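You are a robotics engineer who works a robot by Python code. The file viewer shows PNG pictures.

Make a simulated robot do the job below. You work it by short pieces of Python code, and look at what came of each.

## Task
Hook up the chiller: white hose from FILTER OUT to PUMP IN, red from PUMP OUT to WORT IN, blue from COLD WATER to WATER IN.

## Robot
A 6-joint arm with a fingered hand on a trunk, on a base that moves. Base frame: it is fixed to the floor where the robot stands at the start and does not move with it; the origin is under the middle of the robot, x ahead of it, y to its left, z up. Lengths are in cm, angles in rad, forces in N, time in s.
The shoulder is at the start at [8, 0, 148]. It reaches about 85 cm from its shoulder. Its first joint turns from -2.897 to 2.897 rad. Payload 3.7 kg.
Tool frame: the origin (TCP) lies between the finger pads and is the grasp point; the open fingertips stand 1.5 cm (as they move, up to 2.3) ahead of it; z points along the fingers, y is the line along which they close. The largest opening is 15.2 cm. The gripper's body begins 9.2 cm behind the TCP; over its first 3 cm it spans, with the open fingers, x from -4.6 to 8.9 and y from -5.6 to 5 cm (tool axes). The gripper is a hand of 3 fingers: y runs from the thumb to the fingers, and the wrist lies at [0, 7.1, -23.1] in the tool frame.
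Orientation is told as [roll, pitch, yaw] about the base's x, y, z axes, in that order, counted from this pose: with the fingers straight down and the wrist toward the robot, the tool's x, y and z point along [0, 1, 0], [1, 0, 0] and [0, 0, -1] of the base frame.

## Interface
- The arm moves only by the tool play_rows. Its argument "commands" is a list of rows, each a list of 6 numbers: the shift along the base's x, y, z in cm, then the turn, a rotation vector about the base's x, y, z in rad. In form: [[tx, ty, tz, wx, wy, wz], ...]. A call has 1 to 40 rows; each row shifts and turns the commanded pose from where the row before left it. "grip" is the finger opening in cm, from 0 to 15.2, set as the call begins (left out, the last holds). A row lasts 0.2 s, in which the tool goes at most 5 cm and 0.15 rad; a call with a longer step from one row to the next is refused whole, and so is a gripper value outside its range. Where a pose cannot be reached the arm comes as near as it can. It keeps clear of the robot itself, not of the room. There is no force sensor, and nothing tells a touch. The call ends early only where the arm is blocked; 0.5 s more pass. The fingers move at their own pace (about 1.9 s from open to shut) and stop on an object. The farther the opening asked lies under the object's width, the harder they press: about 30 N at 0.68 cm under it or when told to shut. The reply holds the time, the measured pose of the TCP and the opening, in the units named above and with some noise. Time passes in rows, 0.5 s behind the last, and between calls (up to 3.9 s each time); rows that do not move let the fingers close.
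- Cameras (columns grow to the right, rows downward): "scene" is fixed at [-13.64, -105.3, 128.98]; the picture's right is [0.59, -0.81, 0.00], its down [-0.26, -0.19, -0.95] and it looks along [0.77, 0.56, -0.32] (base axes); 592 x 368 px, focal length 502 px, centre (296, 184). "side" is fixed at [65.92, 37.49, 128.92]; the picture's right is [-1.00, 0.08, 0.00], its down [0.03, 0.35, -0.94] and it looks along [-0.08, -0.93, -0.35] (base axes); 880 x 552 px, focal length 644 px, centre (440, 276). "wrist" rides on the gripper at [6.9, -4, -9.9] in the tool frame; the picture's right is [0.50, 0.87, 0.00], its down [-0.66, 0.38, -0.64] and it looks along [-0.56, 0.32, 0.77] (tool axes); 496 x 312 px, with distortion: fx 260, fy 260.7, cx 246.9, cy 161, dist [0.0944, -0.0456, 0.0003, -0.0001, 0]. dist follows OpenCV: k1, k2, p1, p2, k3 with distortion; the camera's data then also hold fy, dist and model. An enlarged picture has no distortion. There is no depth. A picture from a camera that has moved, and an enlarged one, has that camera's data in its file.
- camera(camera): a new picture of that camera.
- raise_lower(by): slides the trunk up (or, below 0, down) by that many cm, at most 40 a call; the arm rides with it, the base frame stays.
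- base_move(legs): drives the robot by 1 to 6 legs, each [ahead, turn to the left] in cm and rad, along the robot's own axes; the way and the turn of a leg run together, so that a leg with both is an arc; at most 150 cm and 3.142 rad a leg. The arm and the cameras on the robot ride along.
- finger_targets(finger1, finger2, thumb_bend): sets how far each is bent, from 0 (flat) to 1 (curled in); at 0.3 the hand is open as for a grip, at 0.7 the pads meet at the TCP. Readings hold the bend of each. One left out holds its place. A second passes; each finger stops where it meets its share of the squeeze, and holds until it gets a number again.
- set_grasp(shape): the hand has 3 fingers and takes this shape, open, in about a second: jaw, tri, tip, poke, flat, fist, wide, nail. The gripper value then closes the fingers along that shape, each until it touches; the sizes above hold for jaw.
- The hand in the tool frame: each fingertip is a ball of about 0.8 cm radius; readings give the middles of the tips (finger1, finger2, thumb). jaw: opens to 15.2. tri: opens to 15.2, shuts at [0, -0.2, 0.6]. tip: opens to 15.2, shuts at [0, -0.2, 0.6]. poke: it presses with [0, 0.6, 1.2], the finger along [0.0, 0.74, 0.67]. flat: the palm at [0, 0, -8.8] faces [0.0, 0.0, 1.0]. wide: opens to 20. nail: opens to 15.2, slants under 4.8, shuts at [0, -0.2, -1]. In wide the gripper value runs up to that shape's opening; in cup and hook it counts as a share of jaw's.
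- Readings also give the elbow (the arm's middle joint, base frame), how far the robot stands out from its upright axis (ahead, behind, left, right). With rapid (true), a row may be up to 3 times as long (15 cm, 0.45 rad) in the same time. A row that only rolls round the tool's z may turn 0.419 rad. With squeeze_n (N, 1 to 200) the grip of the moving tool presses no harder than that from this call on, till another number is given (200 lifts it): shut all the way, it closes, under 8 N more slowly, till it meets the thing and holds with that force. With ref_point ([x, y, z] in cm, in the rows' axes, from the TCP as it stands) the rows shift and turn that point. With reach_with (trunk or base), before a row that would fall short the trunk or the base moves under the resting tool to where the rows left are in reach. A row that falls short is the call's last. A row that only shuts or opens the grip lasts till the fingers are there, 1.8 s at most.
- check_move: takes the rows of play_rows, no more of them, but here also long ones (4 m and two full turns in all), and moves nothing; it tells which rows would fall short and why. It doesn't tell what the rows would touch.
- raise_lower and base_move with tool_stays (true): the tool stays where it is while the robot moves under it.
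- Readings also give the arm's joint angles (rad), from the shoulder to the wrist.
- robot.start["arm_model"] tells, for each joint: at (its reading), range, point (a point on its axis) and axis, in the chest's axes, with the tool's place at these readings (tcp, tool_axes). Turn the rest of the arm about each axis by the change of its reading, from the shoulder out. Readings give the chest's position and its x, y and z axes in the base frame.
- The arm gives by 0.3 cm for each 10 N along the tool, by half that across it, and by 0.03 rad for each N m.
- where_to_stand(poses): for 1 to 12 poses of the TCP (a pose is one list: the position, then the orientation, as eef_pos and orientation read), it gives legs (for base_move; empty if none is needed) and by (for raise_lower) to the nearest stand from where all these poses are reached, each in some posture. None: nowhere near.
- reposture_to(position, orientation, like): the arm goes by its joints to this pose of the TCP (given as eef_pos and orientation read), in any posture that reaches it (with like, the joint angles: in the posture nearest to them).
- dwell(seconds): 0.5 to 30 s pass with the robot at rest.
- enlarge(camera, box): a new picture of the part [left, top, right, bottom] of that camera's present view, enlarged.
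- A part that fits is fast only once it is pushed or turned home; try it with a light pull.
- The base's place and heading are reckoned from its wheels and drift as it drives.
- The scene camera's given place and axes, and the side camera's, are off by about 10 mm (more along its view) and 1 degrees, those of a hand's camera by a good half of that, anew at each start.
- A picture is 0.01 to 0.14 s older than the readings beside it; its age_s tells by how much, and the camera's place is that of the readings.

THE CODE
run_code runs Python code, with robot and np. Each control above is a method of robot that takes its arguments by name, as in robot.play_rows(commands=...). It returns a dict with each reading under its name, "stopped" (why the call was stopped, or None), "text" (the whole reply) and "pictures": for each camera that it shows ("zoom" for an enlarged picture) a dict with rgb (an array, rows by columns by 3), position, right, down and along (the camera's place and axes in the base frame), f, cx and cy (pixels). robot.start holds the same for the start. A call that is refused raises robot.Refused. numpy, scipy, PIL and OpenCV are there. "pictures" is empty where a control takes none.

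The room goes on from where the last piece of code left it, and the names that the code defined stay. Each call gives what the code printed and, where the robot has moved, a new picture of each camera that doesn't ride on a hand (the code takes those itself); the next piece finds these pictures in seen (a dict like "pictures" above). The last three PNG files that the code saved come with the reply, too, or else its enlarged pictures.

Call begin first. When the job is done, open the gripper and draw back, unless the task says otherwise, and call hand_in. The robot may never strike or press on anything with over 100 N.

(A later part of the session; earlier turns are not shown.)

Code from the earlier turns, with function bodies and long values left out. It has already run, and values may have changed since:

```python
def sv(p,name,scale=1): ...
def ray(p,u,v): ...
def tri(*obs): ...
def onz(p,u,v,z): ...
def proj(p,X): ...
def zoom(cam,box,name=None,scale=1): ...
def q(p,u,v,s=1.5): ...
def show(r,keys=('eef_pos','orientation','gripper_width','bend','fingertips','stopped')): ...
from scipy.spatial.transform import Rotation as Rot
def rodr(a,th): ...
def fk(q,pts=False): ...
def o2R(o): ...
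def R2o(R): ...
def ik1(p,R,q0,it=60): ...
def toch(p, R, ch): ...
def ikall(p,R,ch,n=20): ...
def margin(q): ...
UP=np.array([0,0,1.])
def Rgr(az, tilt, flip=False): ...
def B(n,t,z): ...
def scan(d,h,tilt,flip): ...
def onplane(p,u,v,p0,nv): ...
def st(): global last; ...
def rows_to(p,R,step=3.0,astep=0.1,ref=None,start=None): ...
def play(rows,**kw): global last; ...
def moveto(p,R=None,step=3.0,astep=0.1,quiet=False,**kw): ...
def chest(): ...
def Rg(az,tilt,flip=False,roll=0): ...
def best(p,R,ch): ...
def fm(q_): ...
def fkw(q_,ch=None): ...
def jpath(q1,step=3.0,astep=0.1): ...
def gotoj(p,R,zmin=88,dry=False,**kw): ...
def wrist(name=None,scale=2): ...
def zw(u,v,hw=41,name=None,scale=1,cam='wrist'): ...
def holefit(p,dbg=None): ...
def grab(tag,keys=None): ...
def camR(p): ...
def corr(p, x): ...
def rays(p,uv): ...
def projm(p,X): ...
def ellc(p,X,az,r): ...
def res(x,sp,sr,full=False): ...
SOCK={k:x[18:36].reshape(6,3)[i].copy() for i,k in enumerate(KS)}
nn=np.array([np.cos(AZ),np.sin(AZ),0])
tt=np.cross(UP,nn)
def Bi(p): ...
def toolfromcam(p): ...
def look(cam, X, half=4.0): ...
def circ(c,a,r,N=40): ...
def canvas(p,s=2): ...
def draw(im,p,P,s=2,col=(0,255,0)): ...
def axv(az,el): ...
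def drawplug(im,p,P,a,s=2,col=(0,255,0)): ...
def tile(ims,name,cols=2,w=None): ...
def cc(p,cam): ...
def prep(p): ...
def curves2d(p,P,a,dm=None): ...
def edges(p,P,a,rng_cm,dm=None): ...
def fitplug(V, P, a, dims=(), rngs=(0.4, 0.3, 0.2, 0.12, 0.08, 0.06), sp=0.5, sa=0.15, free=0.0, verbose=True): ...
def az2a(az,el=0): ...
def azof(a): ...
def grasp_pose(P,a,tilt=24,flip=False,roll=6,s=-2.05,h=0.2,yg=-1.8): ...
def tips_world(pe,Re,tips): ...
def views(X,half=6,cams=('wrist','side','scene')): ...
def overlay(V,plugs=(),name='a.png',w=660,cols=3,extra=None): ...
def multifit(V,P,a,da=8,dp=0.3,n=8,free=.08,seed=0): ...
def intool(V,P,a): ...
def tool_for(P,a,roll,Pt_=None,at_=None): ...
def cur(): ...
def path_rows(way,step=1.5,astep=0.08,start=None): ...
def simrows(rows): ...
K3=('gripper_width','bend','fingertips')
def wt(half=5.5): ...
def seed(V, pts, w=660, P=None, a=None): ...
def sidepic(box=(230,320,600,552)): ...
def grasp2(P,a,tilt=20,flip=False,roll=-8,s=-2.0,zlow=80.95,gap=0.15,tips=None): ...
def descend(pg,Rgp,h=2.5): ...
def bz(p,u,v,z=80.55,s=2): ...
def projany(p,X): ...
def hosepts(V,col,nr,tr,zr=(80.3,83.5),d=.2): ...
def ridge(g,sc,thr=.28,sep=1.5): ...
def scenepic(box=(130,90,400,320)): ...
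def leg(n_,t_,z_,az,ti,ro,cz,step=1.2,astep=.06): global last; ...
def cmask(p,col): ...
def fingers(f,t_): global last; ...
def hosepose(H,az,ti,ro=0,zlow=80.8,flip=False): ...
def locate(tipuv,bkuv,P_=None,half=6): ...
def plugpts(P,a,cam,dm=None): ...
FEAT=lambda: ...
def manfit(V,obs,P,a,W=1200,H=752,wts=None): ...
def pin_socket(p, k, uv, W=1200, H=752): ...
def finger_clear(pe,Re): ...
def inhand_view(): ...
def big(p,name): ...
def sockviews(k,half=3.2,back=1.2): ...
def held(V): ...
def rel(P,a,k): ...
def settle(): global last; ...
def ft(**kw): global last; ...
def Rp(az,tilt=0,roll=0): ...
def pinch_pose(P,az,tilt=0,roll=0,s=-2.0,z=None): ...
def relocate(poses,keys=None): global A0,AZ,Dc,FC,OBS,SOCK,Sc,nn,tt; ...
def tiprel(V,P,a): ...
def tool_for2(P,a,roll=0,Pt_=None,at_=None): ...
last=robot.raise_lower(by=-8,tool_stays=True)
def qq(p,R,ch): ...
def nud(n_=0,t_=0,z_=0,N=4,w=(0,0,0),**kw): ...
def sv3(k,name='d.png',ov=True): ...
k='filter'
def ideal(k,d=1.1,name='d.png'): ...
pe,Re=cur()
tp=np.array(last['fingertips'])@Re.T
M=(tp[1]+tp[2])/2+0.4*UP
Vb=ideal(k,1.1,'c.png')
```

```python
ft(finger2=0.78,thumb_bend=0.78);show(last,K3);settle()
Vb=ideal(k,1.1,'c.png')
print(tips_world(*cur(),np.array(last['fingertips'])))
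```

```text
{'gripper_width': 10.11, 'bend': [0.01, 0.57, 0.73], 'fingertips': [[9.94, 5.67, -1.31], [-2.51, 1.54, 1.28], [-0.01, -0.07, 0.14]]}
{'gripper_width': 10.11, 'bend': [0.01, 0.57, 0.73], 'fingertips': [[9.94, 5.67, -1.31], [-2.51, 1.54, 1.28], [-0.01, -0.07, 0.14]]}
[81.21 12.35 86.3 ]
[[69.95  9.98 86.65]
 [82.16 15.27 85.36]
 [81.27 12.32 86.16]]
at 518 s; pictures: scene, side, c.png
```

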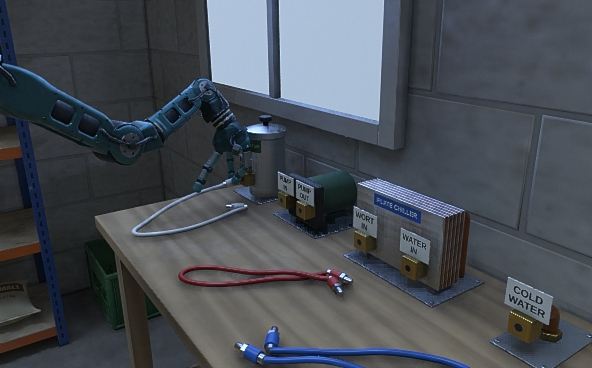

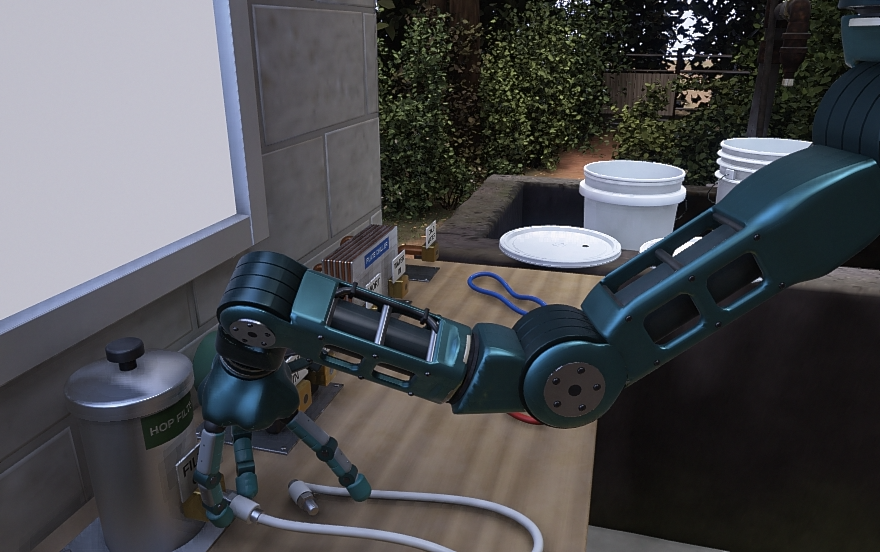

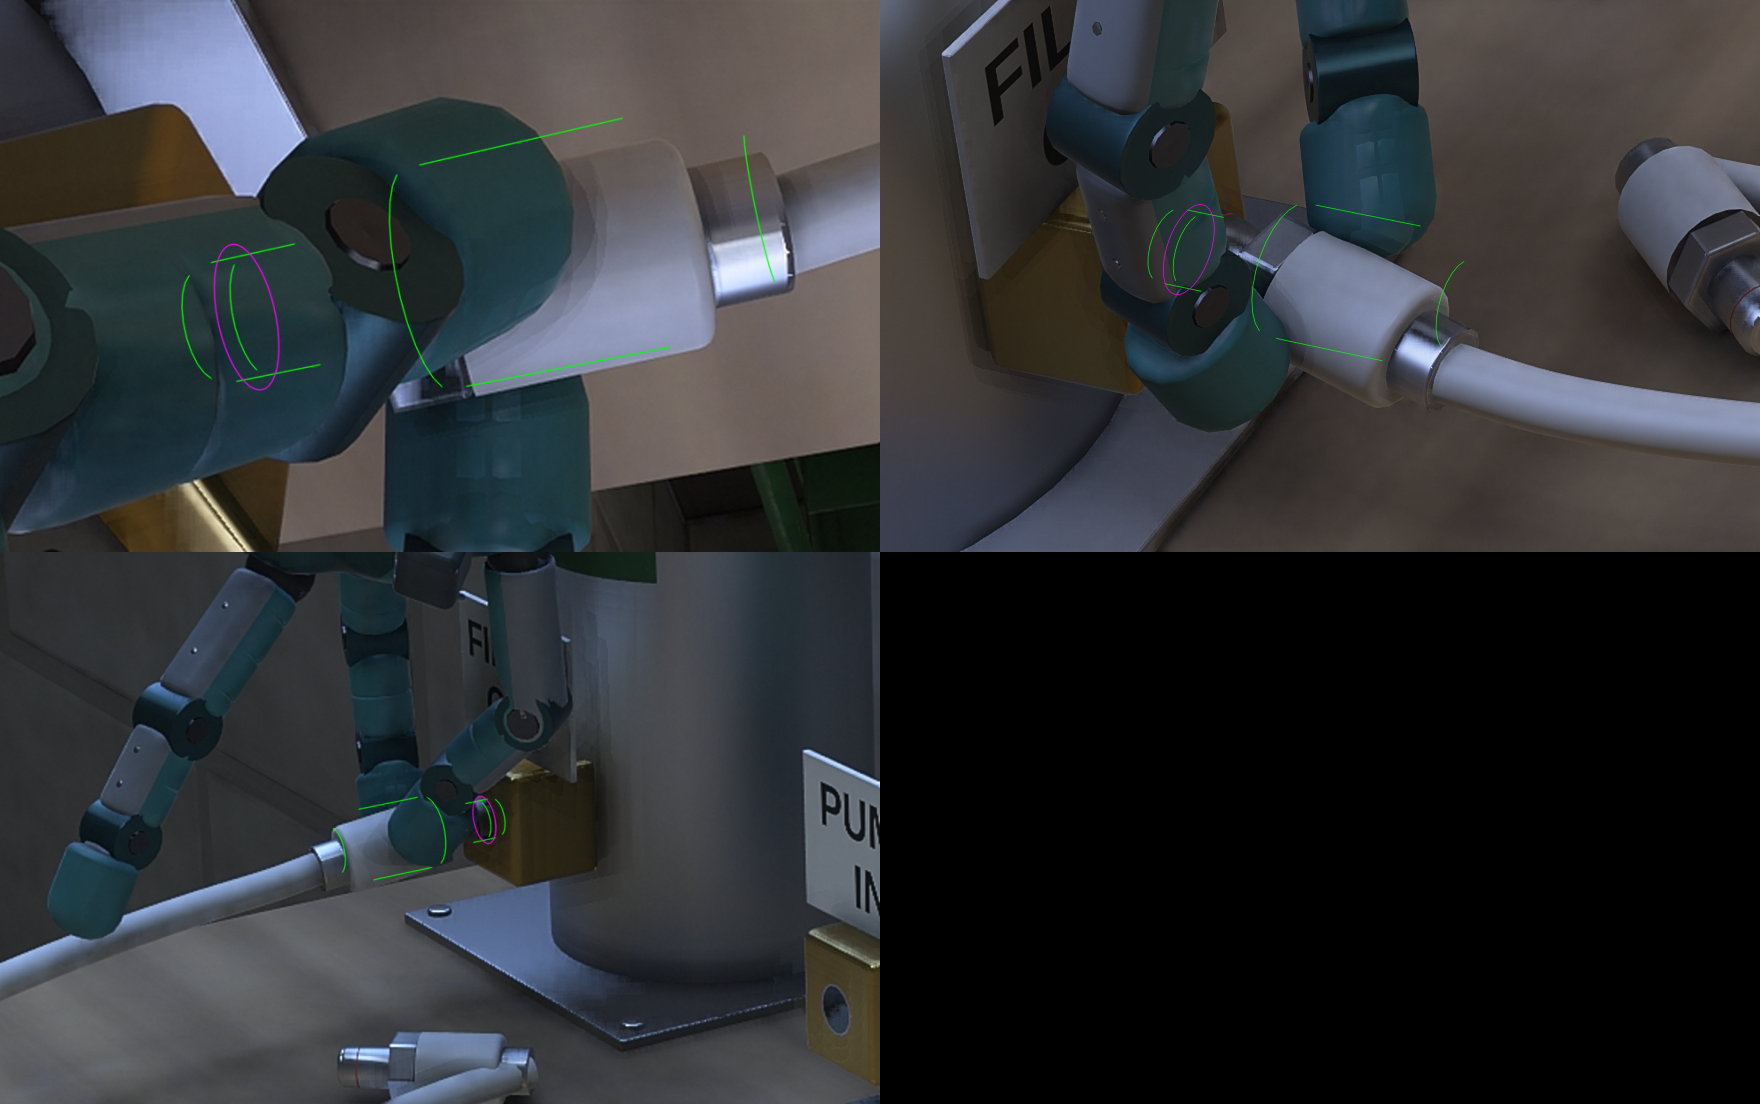

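```python
big(Vb[0],'a.png');big(Vb[1],'b.png');big(Vb[2],'c.png')
```

```text
at 518 s; pictures: a.png, b.png, c.png
```

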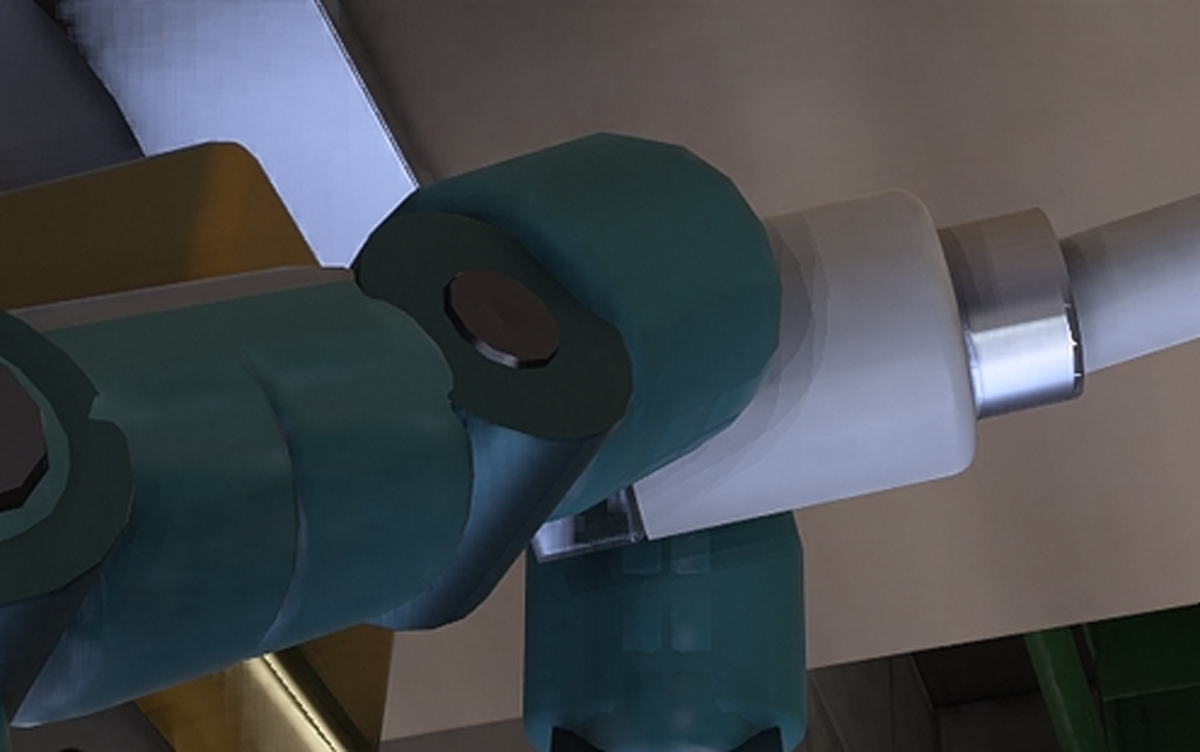

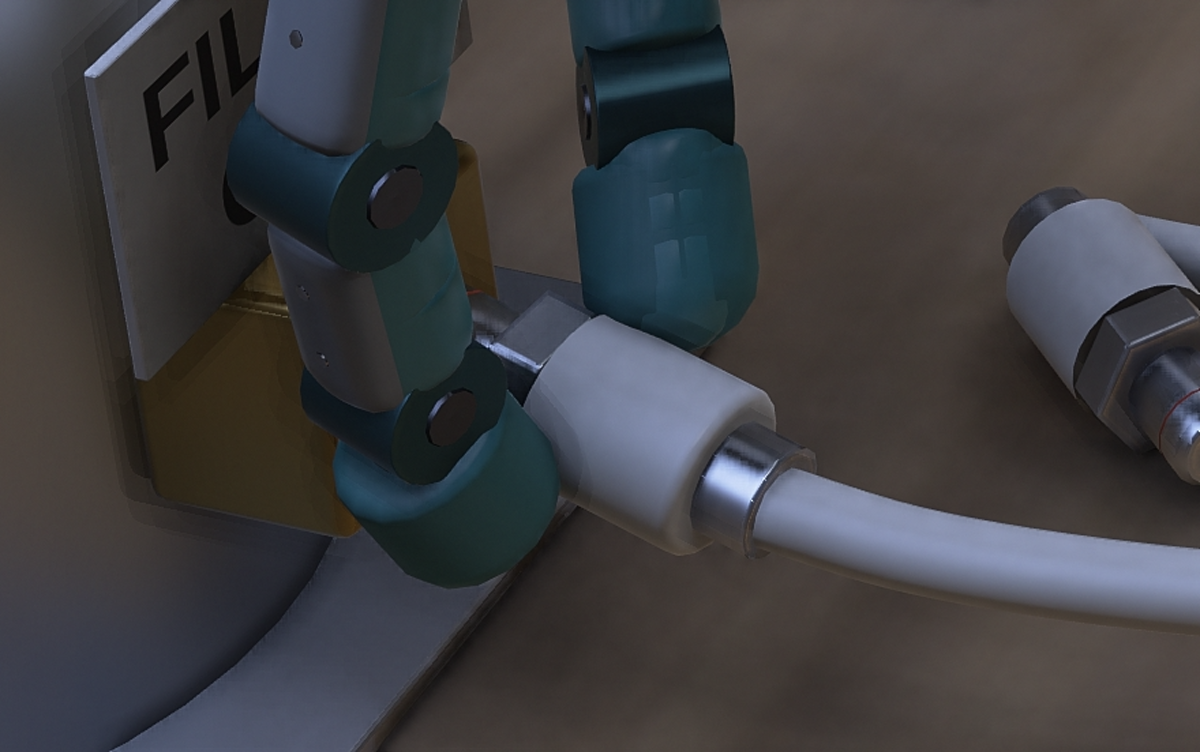

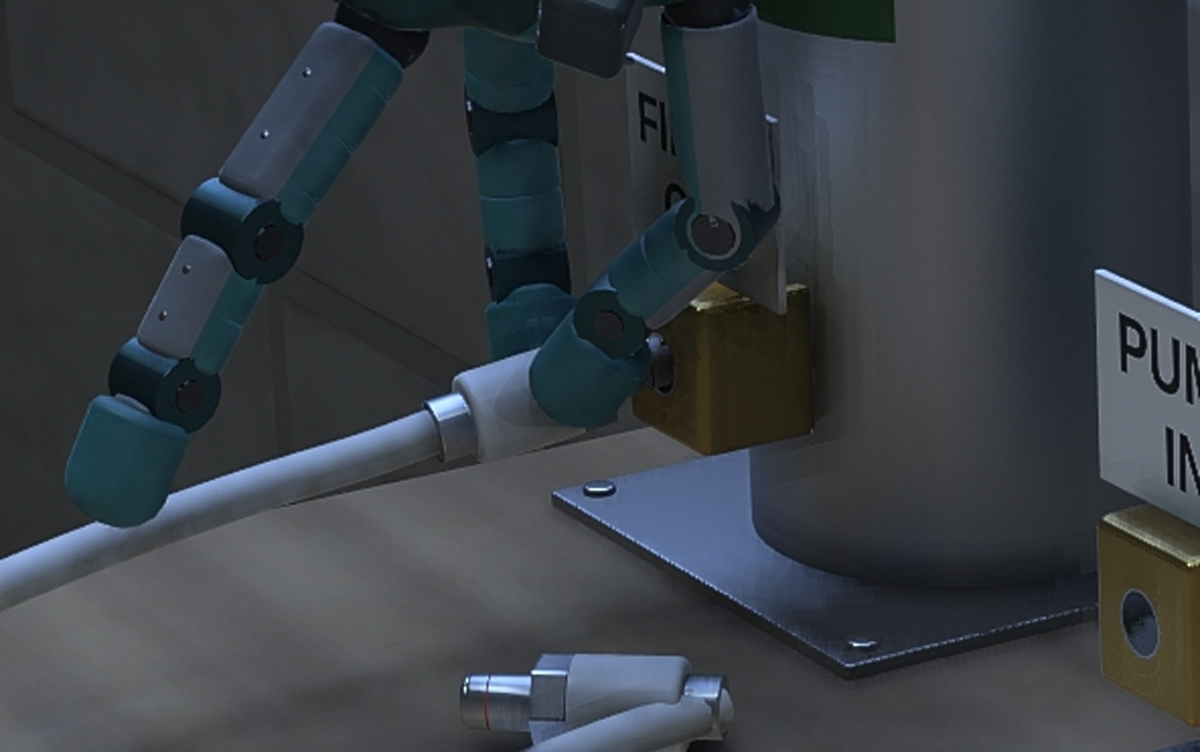

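```python
obs=[(0,'S',[(670,535),(800,509),(945,477),(780,217),(880,192)]),(0,'F',[(950,227),(1030,208),(990,416),(1070,400)]),(0,'fb',[(1048,218),(1074,300),(1084,385)]),(0,'sf',[(634,487),(648,535)]),(0,'fj',[(940,240),(962,320),(976,405)]),
(1,'S',[(615,320),(690,353),(755,387),(580,507),(660,548)]),(1,'F',[(765,427),(800,446),(705,533),(740,553)]),(1,'sf',[(592,320),(550,360),(528,400)]),(1,'fb',[(795,458),(760,497),(748,545)]),(1,'fj',[(735,430),(700,480),(692,520)]),
(2,'S',[(470,372),(530,351),(500,458),(560,442)]),(2,'F',[(430,401),(455,393),(450,460),(470,454)]),(2,'fb',[(428,405),(441,430),(445,455)])]
P3,a3=manfit(Vb,obs,SOCK[k]-1.6*nn+.4*tt,az2a(-12,8));rel(P3,a3,k);tiprel(Vb,P3,a3);Pt,at=intool(Vb,P3,a3)
overlay(Vb,[(P3,a3)],'d.png',extra=[circ(SOCK[k],nn,.73)],w=880,cols=2)
p,R=tool_for2(SOCK[k]-1.6*nn,nn,5);pe,Re=Vb[0]['tool'];print(Bi(p-pe),np.degrees(Bi(Rot.from_matrix(R@Re.T).as_rotvec())),'z axis',Bi(R[:,2]))
```

```text
man [82.52 13.57 85.64] az -7.1 el 9.7 rms 0.081 [0.113, 0.052, 0.064]
nut [-1.43  0.25 -0.03] tip [0.13 0.06 0.24] az -7.1 el 9.7
  s -11.69 lat -5.12 up 3.03  r 5.95
  s -0.61 lat 1.64 up -0.18  r 1.65
  s -0.98 lat -1.40 up 0.70  r 1.56
in tool [-1.7   0.03  0.86] [-0.671, -0.733, -0.115]
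[ 0.12 -0.39  0.24] [-0.33  9.76  7.  ] z axis [-0.12  0.09 -0.99]
at 518 s; pictures: d.png
```

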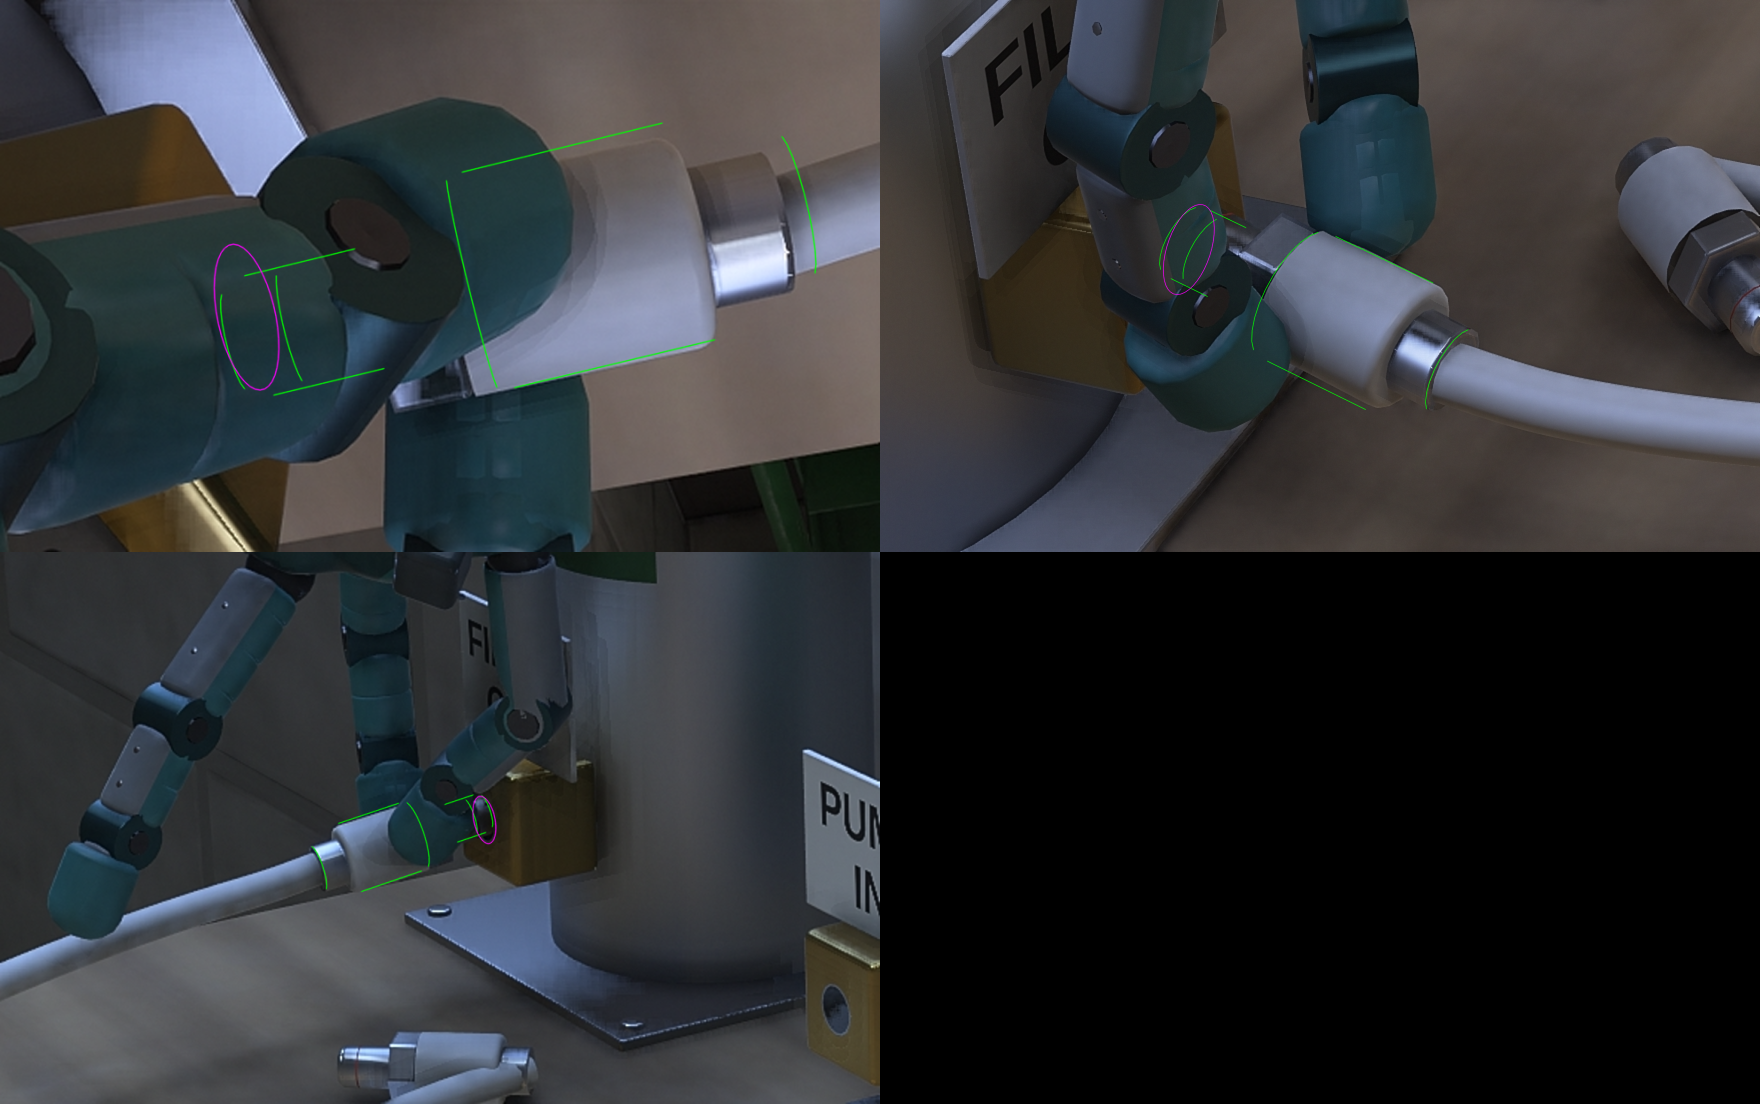

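```python
a_=az2a(0,3);p,R=tool_for2(SOCK[k]+0.05*nn-1.6*a_+.05*UP,a_,5)
rows=path_rows([(p,R)],step=.3,astep=.03,start=Vb[0]['tool'])
if simrows(rows+[[*(nn*.3),0,0,0]]*4):
    play(rows);Vb=ideal(k,1.55,'c.png');rel(*held(Vb),k)
```

```text
sim ok: rows 10 min margin 0.42 elbow z 102.7 q [-0.31  0.96  0.88 -0.5  -1.51 -2.14]
{'gripper_width': 10.11, 'bend': [0.01, 0.57, 0.73], 'fingertips': [[9.94, 5.67, -1.31], [-2.51, 1.54, 1.28], [-0.01, -0.07, 0.14]]}
[81.47 11.84 86.41]
nut [-1.41 -0.12 -0.07] tip [ 0.19 -0.12  0.02] az 0.1 el 3.5
at 520 s; pictures: scene, side, c.png
```

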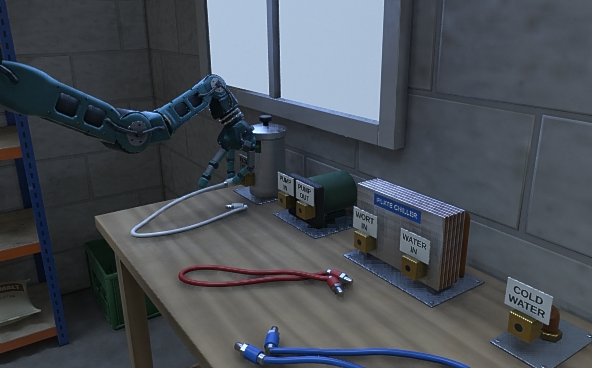

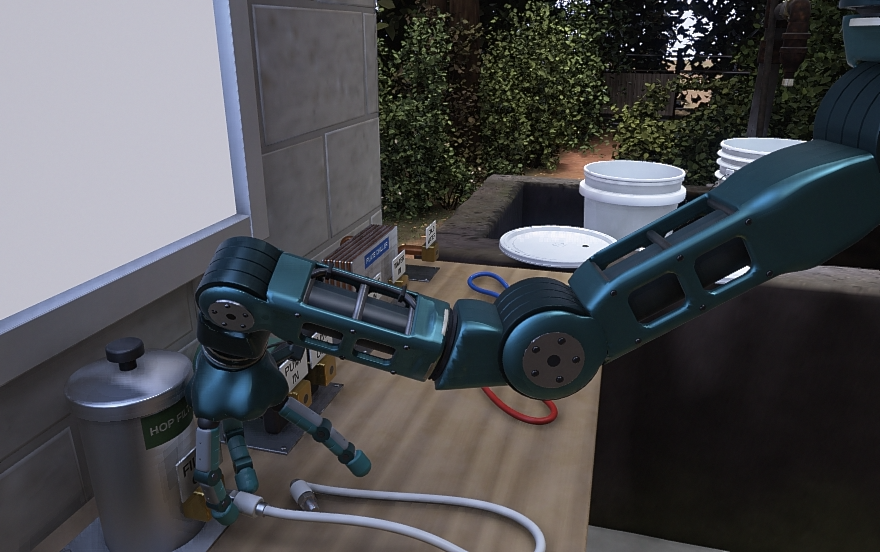

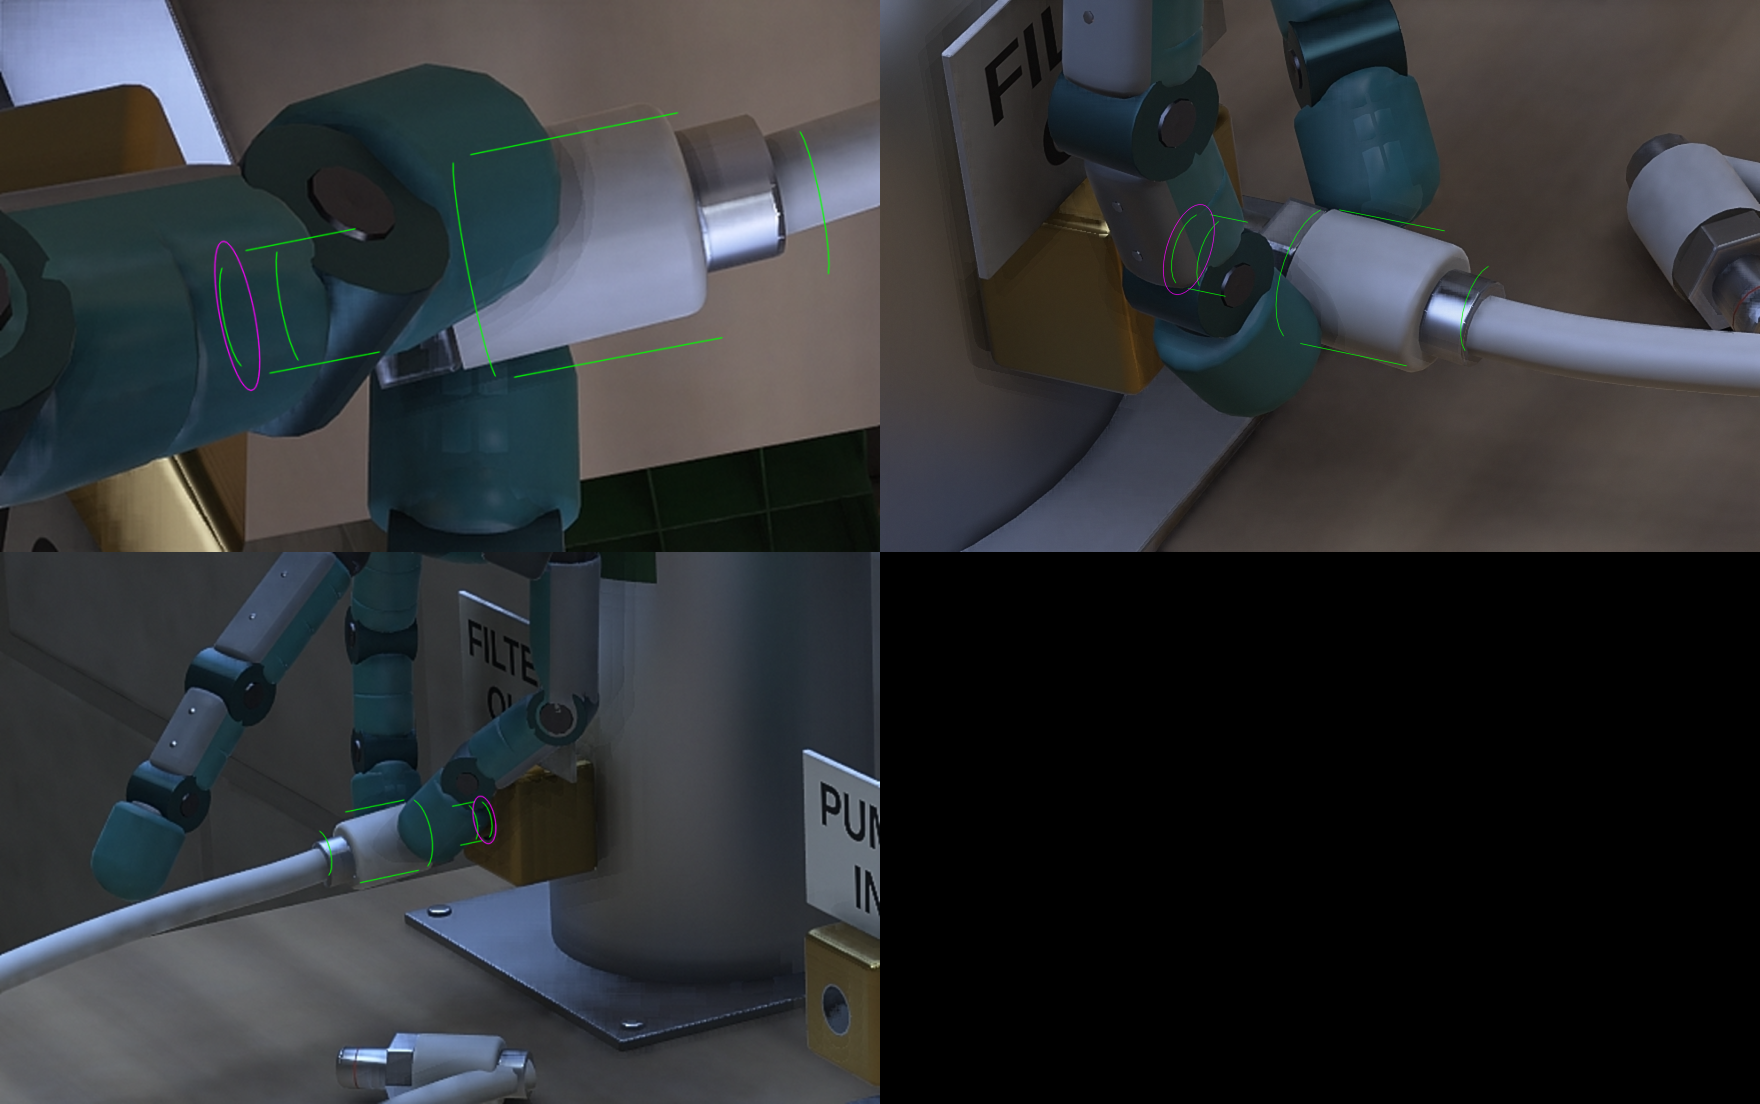

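```python
nud(0.45,0.03,0.1,4);Vb=ideal(k,1.1,'c.png')
nud(0.5,0,0.02,5);Vb=ideal(k,0.6,'d.png')
```

```text
{'gripper_width': 10.12, 'bend': [0.01, 0.57, 0.73], 'fingertips': [[9.94, 5.67, -1.31], [-2.51, 1.54, 1.28], [-0.01, -0.07, 0.14]]}
[81.48 11.93 86.47]
{'gripper_width': 10.05, 'bend': [0.01, 0.57, 0.74], 'fingertips': [[9.94, 5.67, -1.31], [-2.51, 1.54, 1.28], [-0.13, -0.05, 0.03]]}
[81.65 12.   86.39]
at 522 s; pictures: scene, side, c.png, d.png
```

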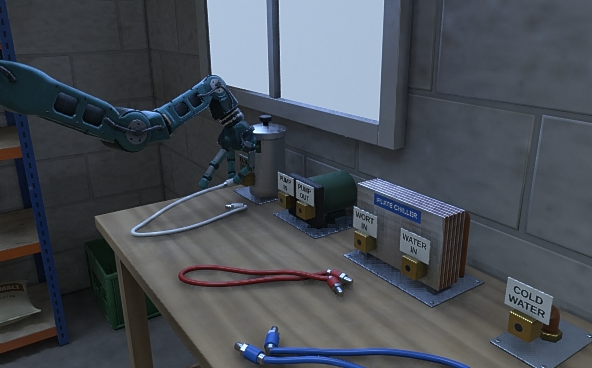

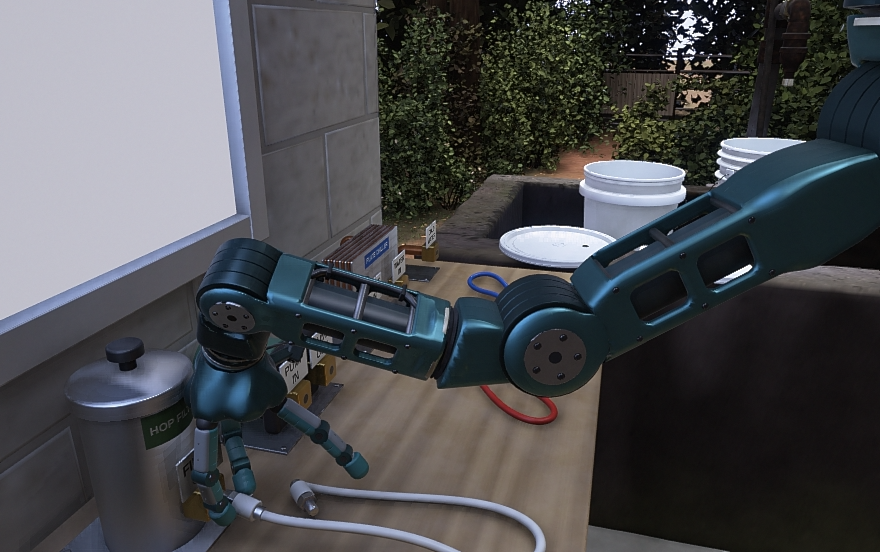

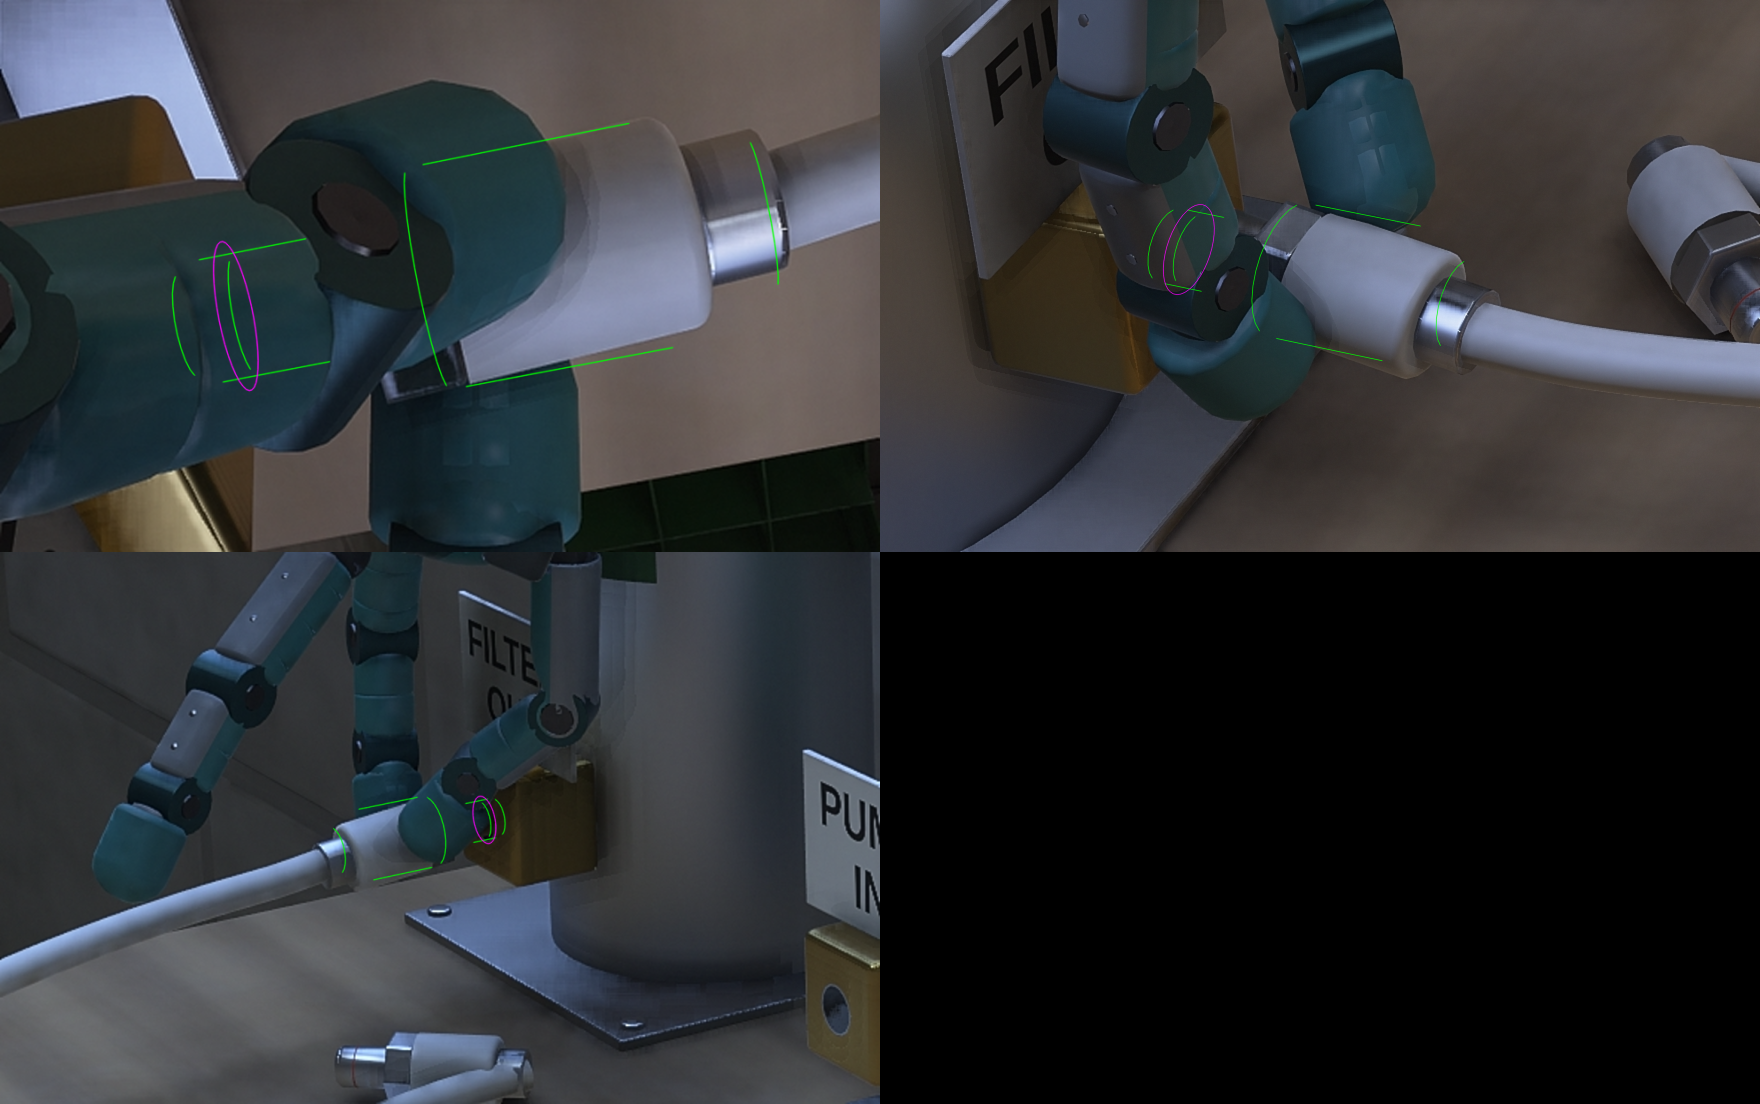

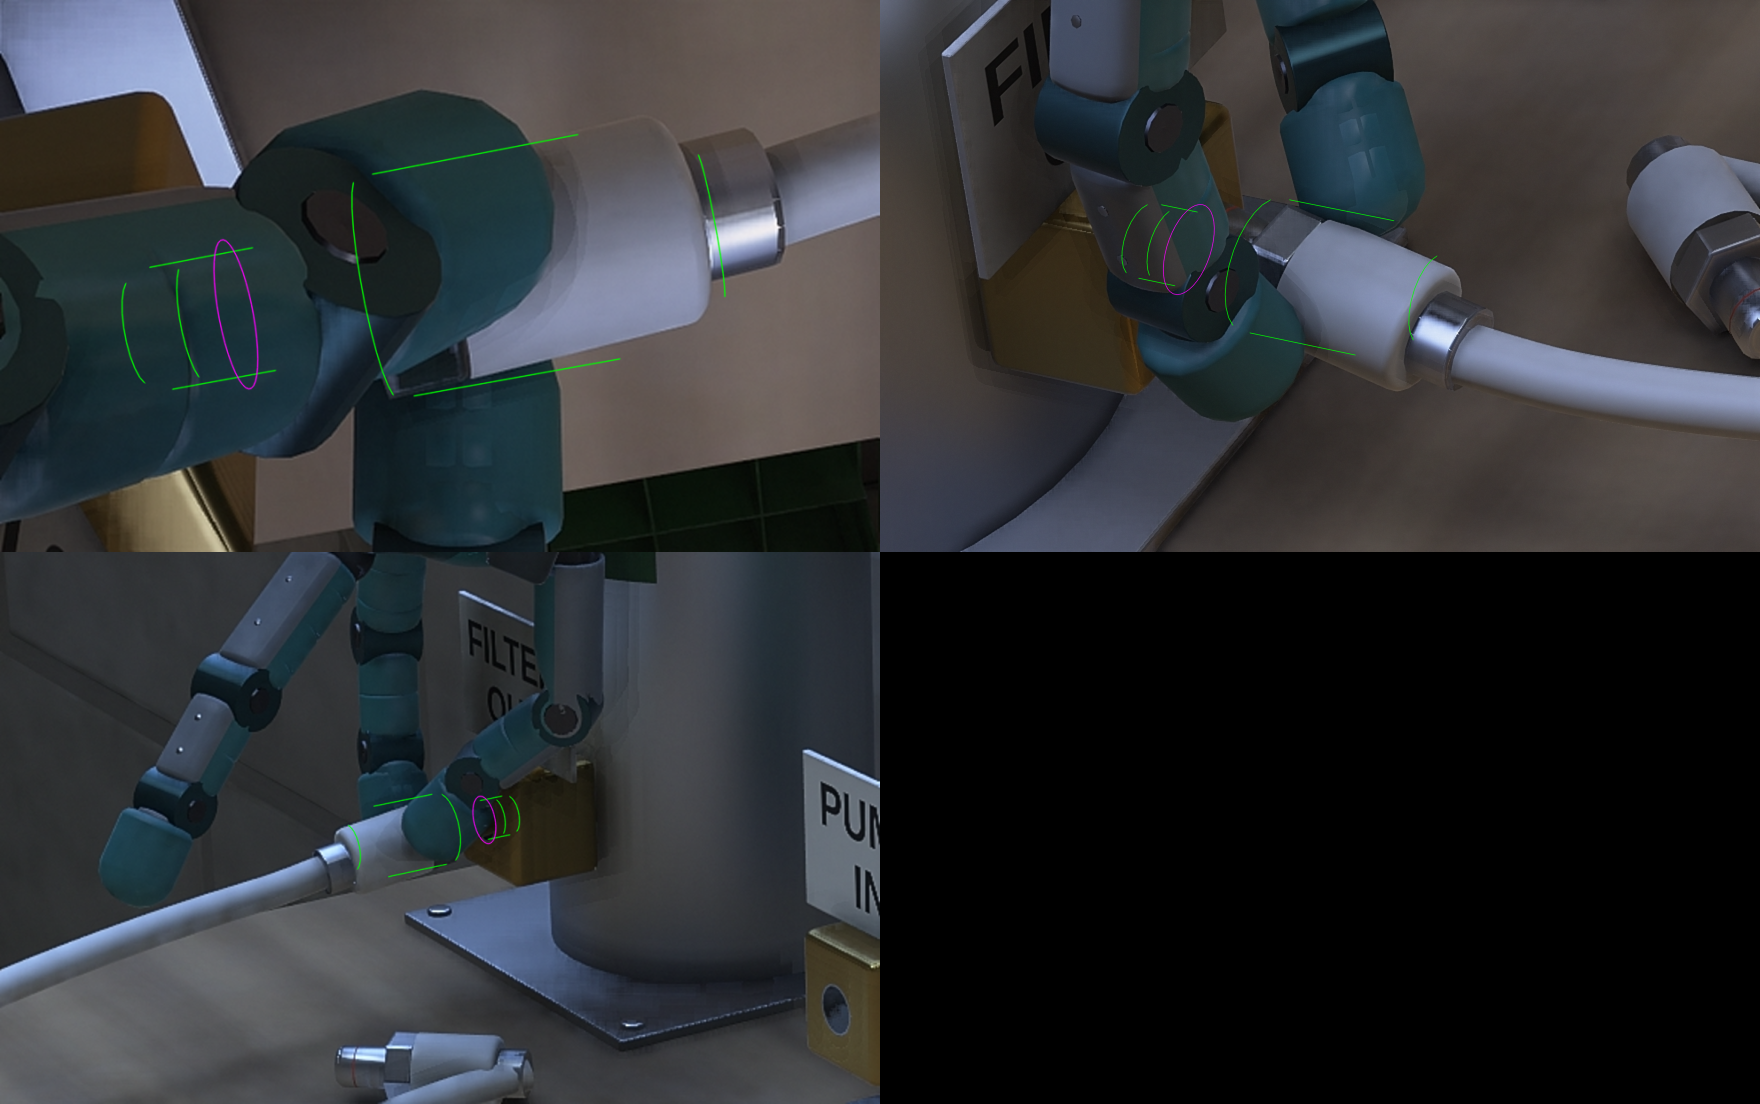

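```python
nud(-2.4,0,0,6)
pe,Re=cur();V=[look('wrist',pe+Re@(Pt-1.0*at),4.6),look('side',SOCK[k]-3*nn,3),look('scene',SOCK[k]-2.5*nn,3)]
show(last,K3);print(Bi(pe))
big(V[0],'a.png');big(V[1],'b.png');big(V[2],'c.png')
```

```text
{'gripper_width': 10.04, 'bend': [0.01, 0.57, 0.73], 'fingertips': [[9.94, 5.67, -1.31], [-2.53, 1.41, 1.33], [-0.01, -0.02, 0.13]]}
[79.9  11.93 86.5 ]
at 524 s; pictures: scene, side, a.png, b.png, c.png
```

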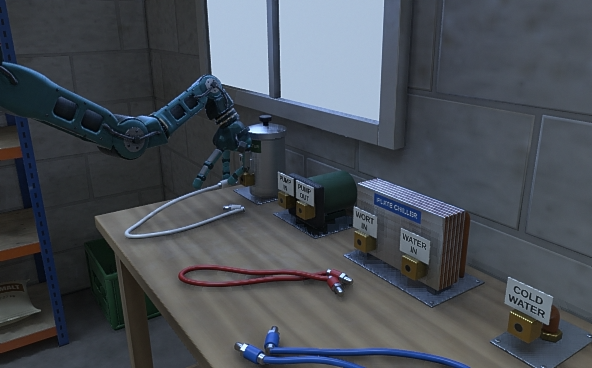

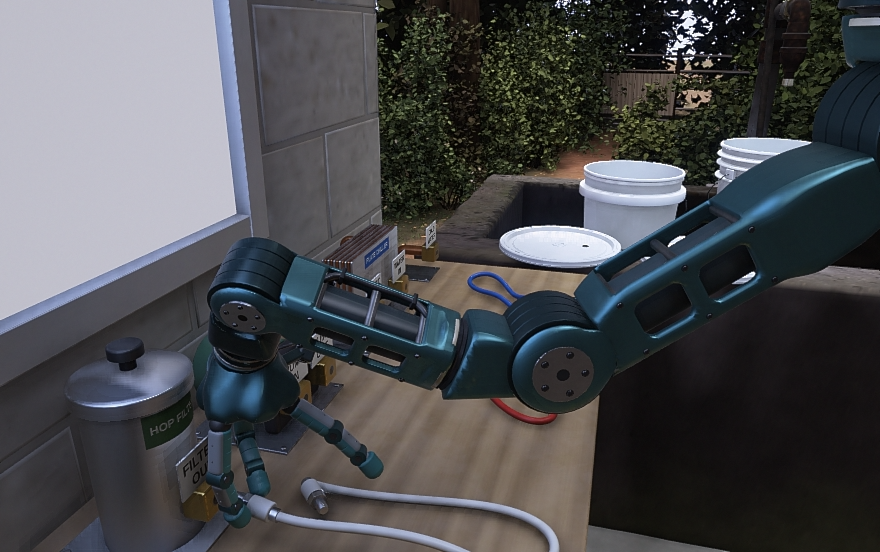

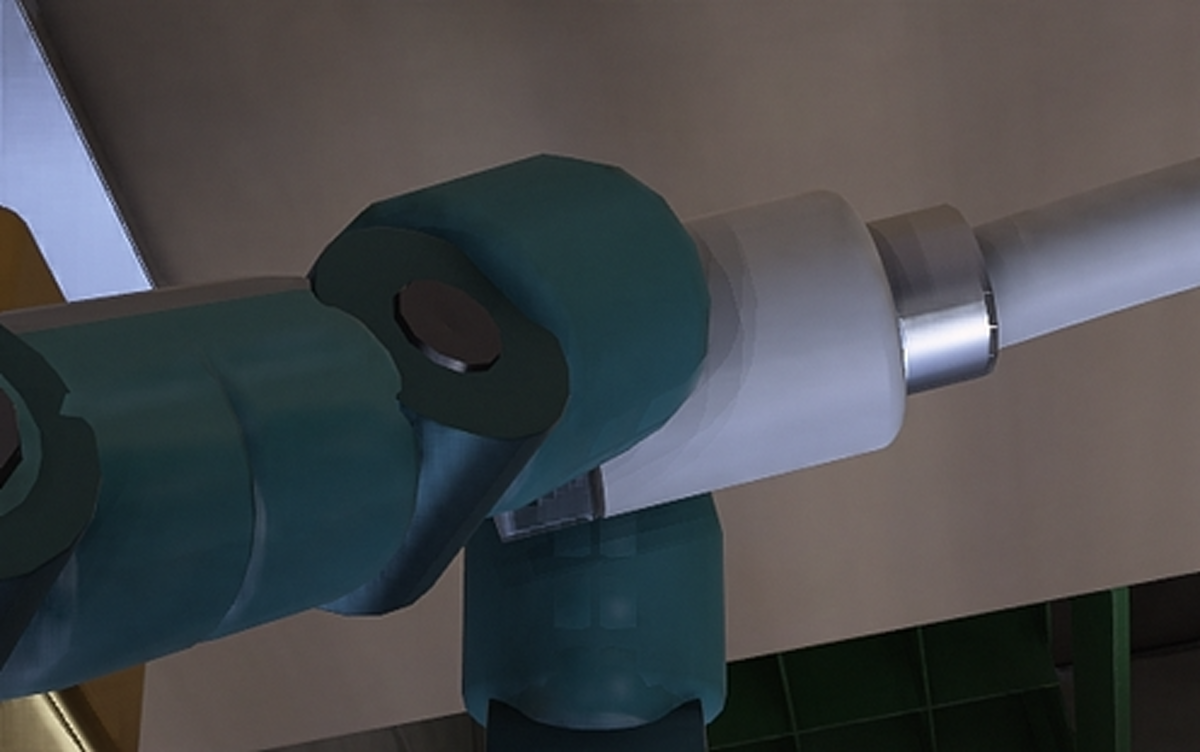

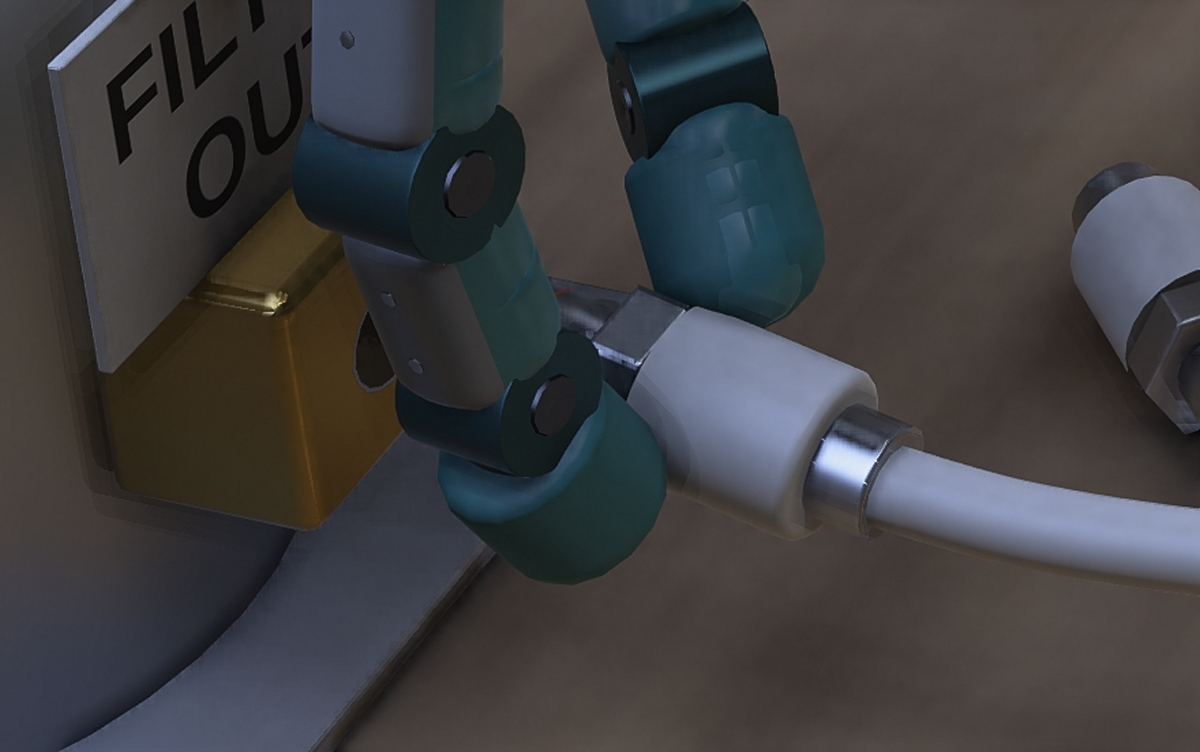

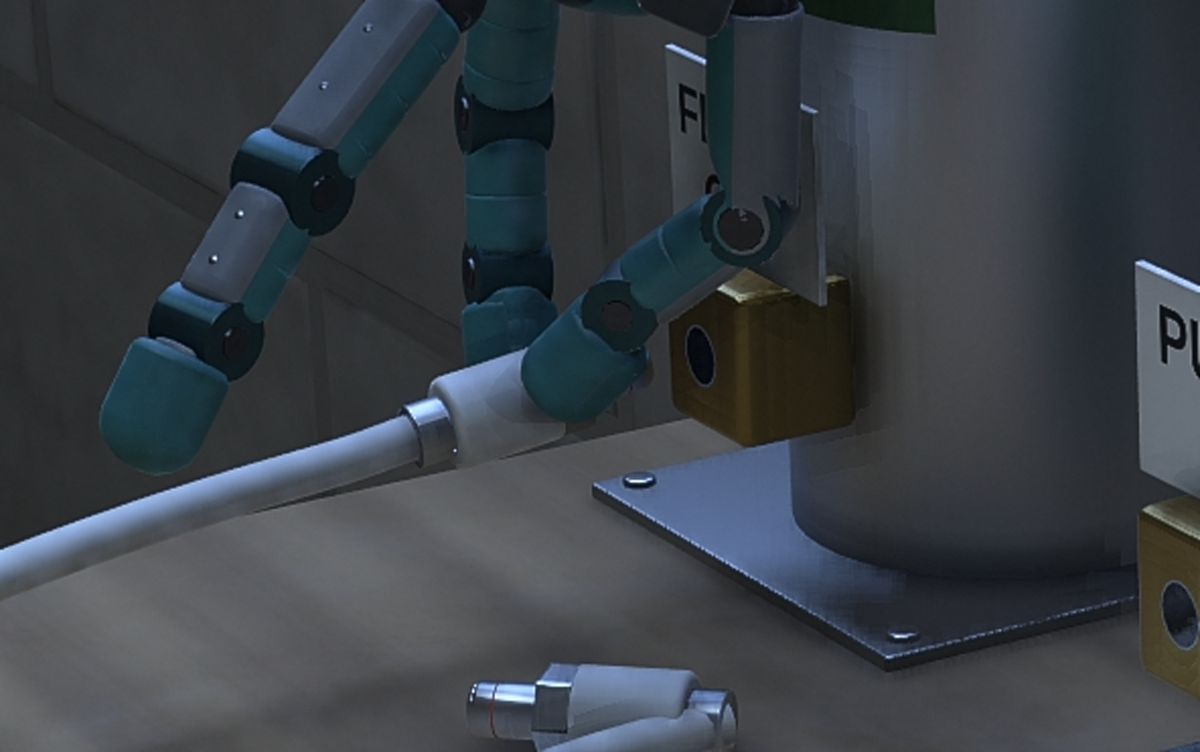

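```python
nud(-4,0,0,6)
# keep hand near level; lowest fingertip ball 81.0
pe,Re=cur();tips=np.array(last['fingertips'])
R=rodr(nn,np.radians(8))@rodr(UP,np.radians(-2))@Re
tw=tips@R.T;p=pe.copy();p[2]=81.0-tw[1:,2].min()
print(tips_world(p,R,tips))
rows=path_rows([(p,R)],step=.7,astep=.04)
if simrows(rows):
    play(rows)
    V=views(p+R@(Pt-1.5*at),7);overlay(V,[],'a.png')
```

```text
[[65.17  8.32 82.96]
 [76.71 14.93 81.  ]
 [76.06 11.92 81.59]]
sim ok: rows 7 min margin 0.27 elbow z 98.1 q [-0.29  0.66  1.33 -0.37 -1.63 -2.14]
at 527 s; pictures: scene, side, a.png
```

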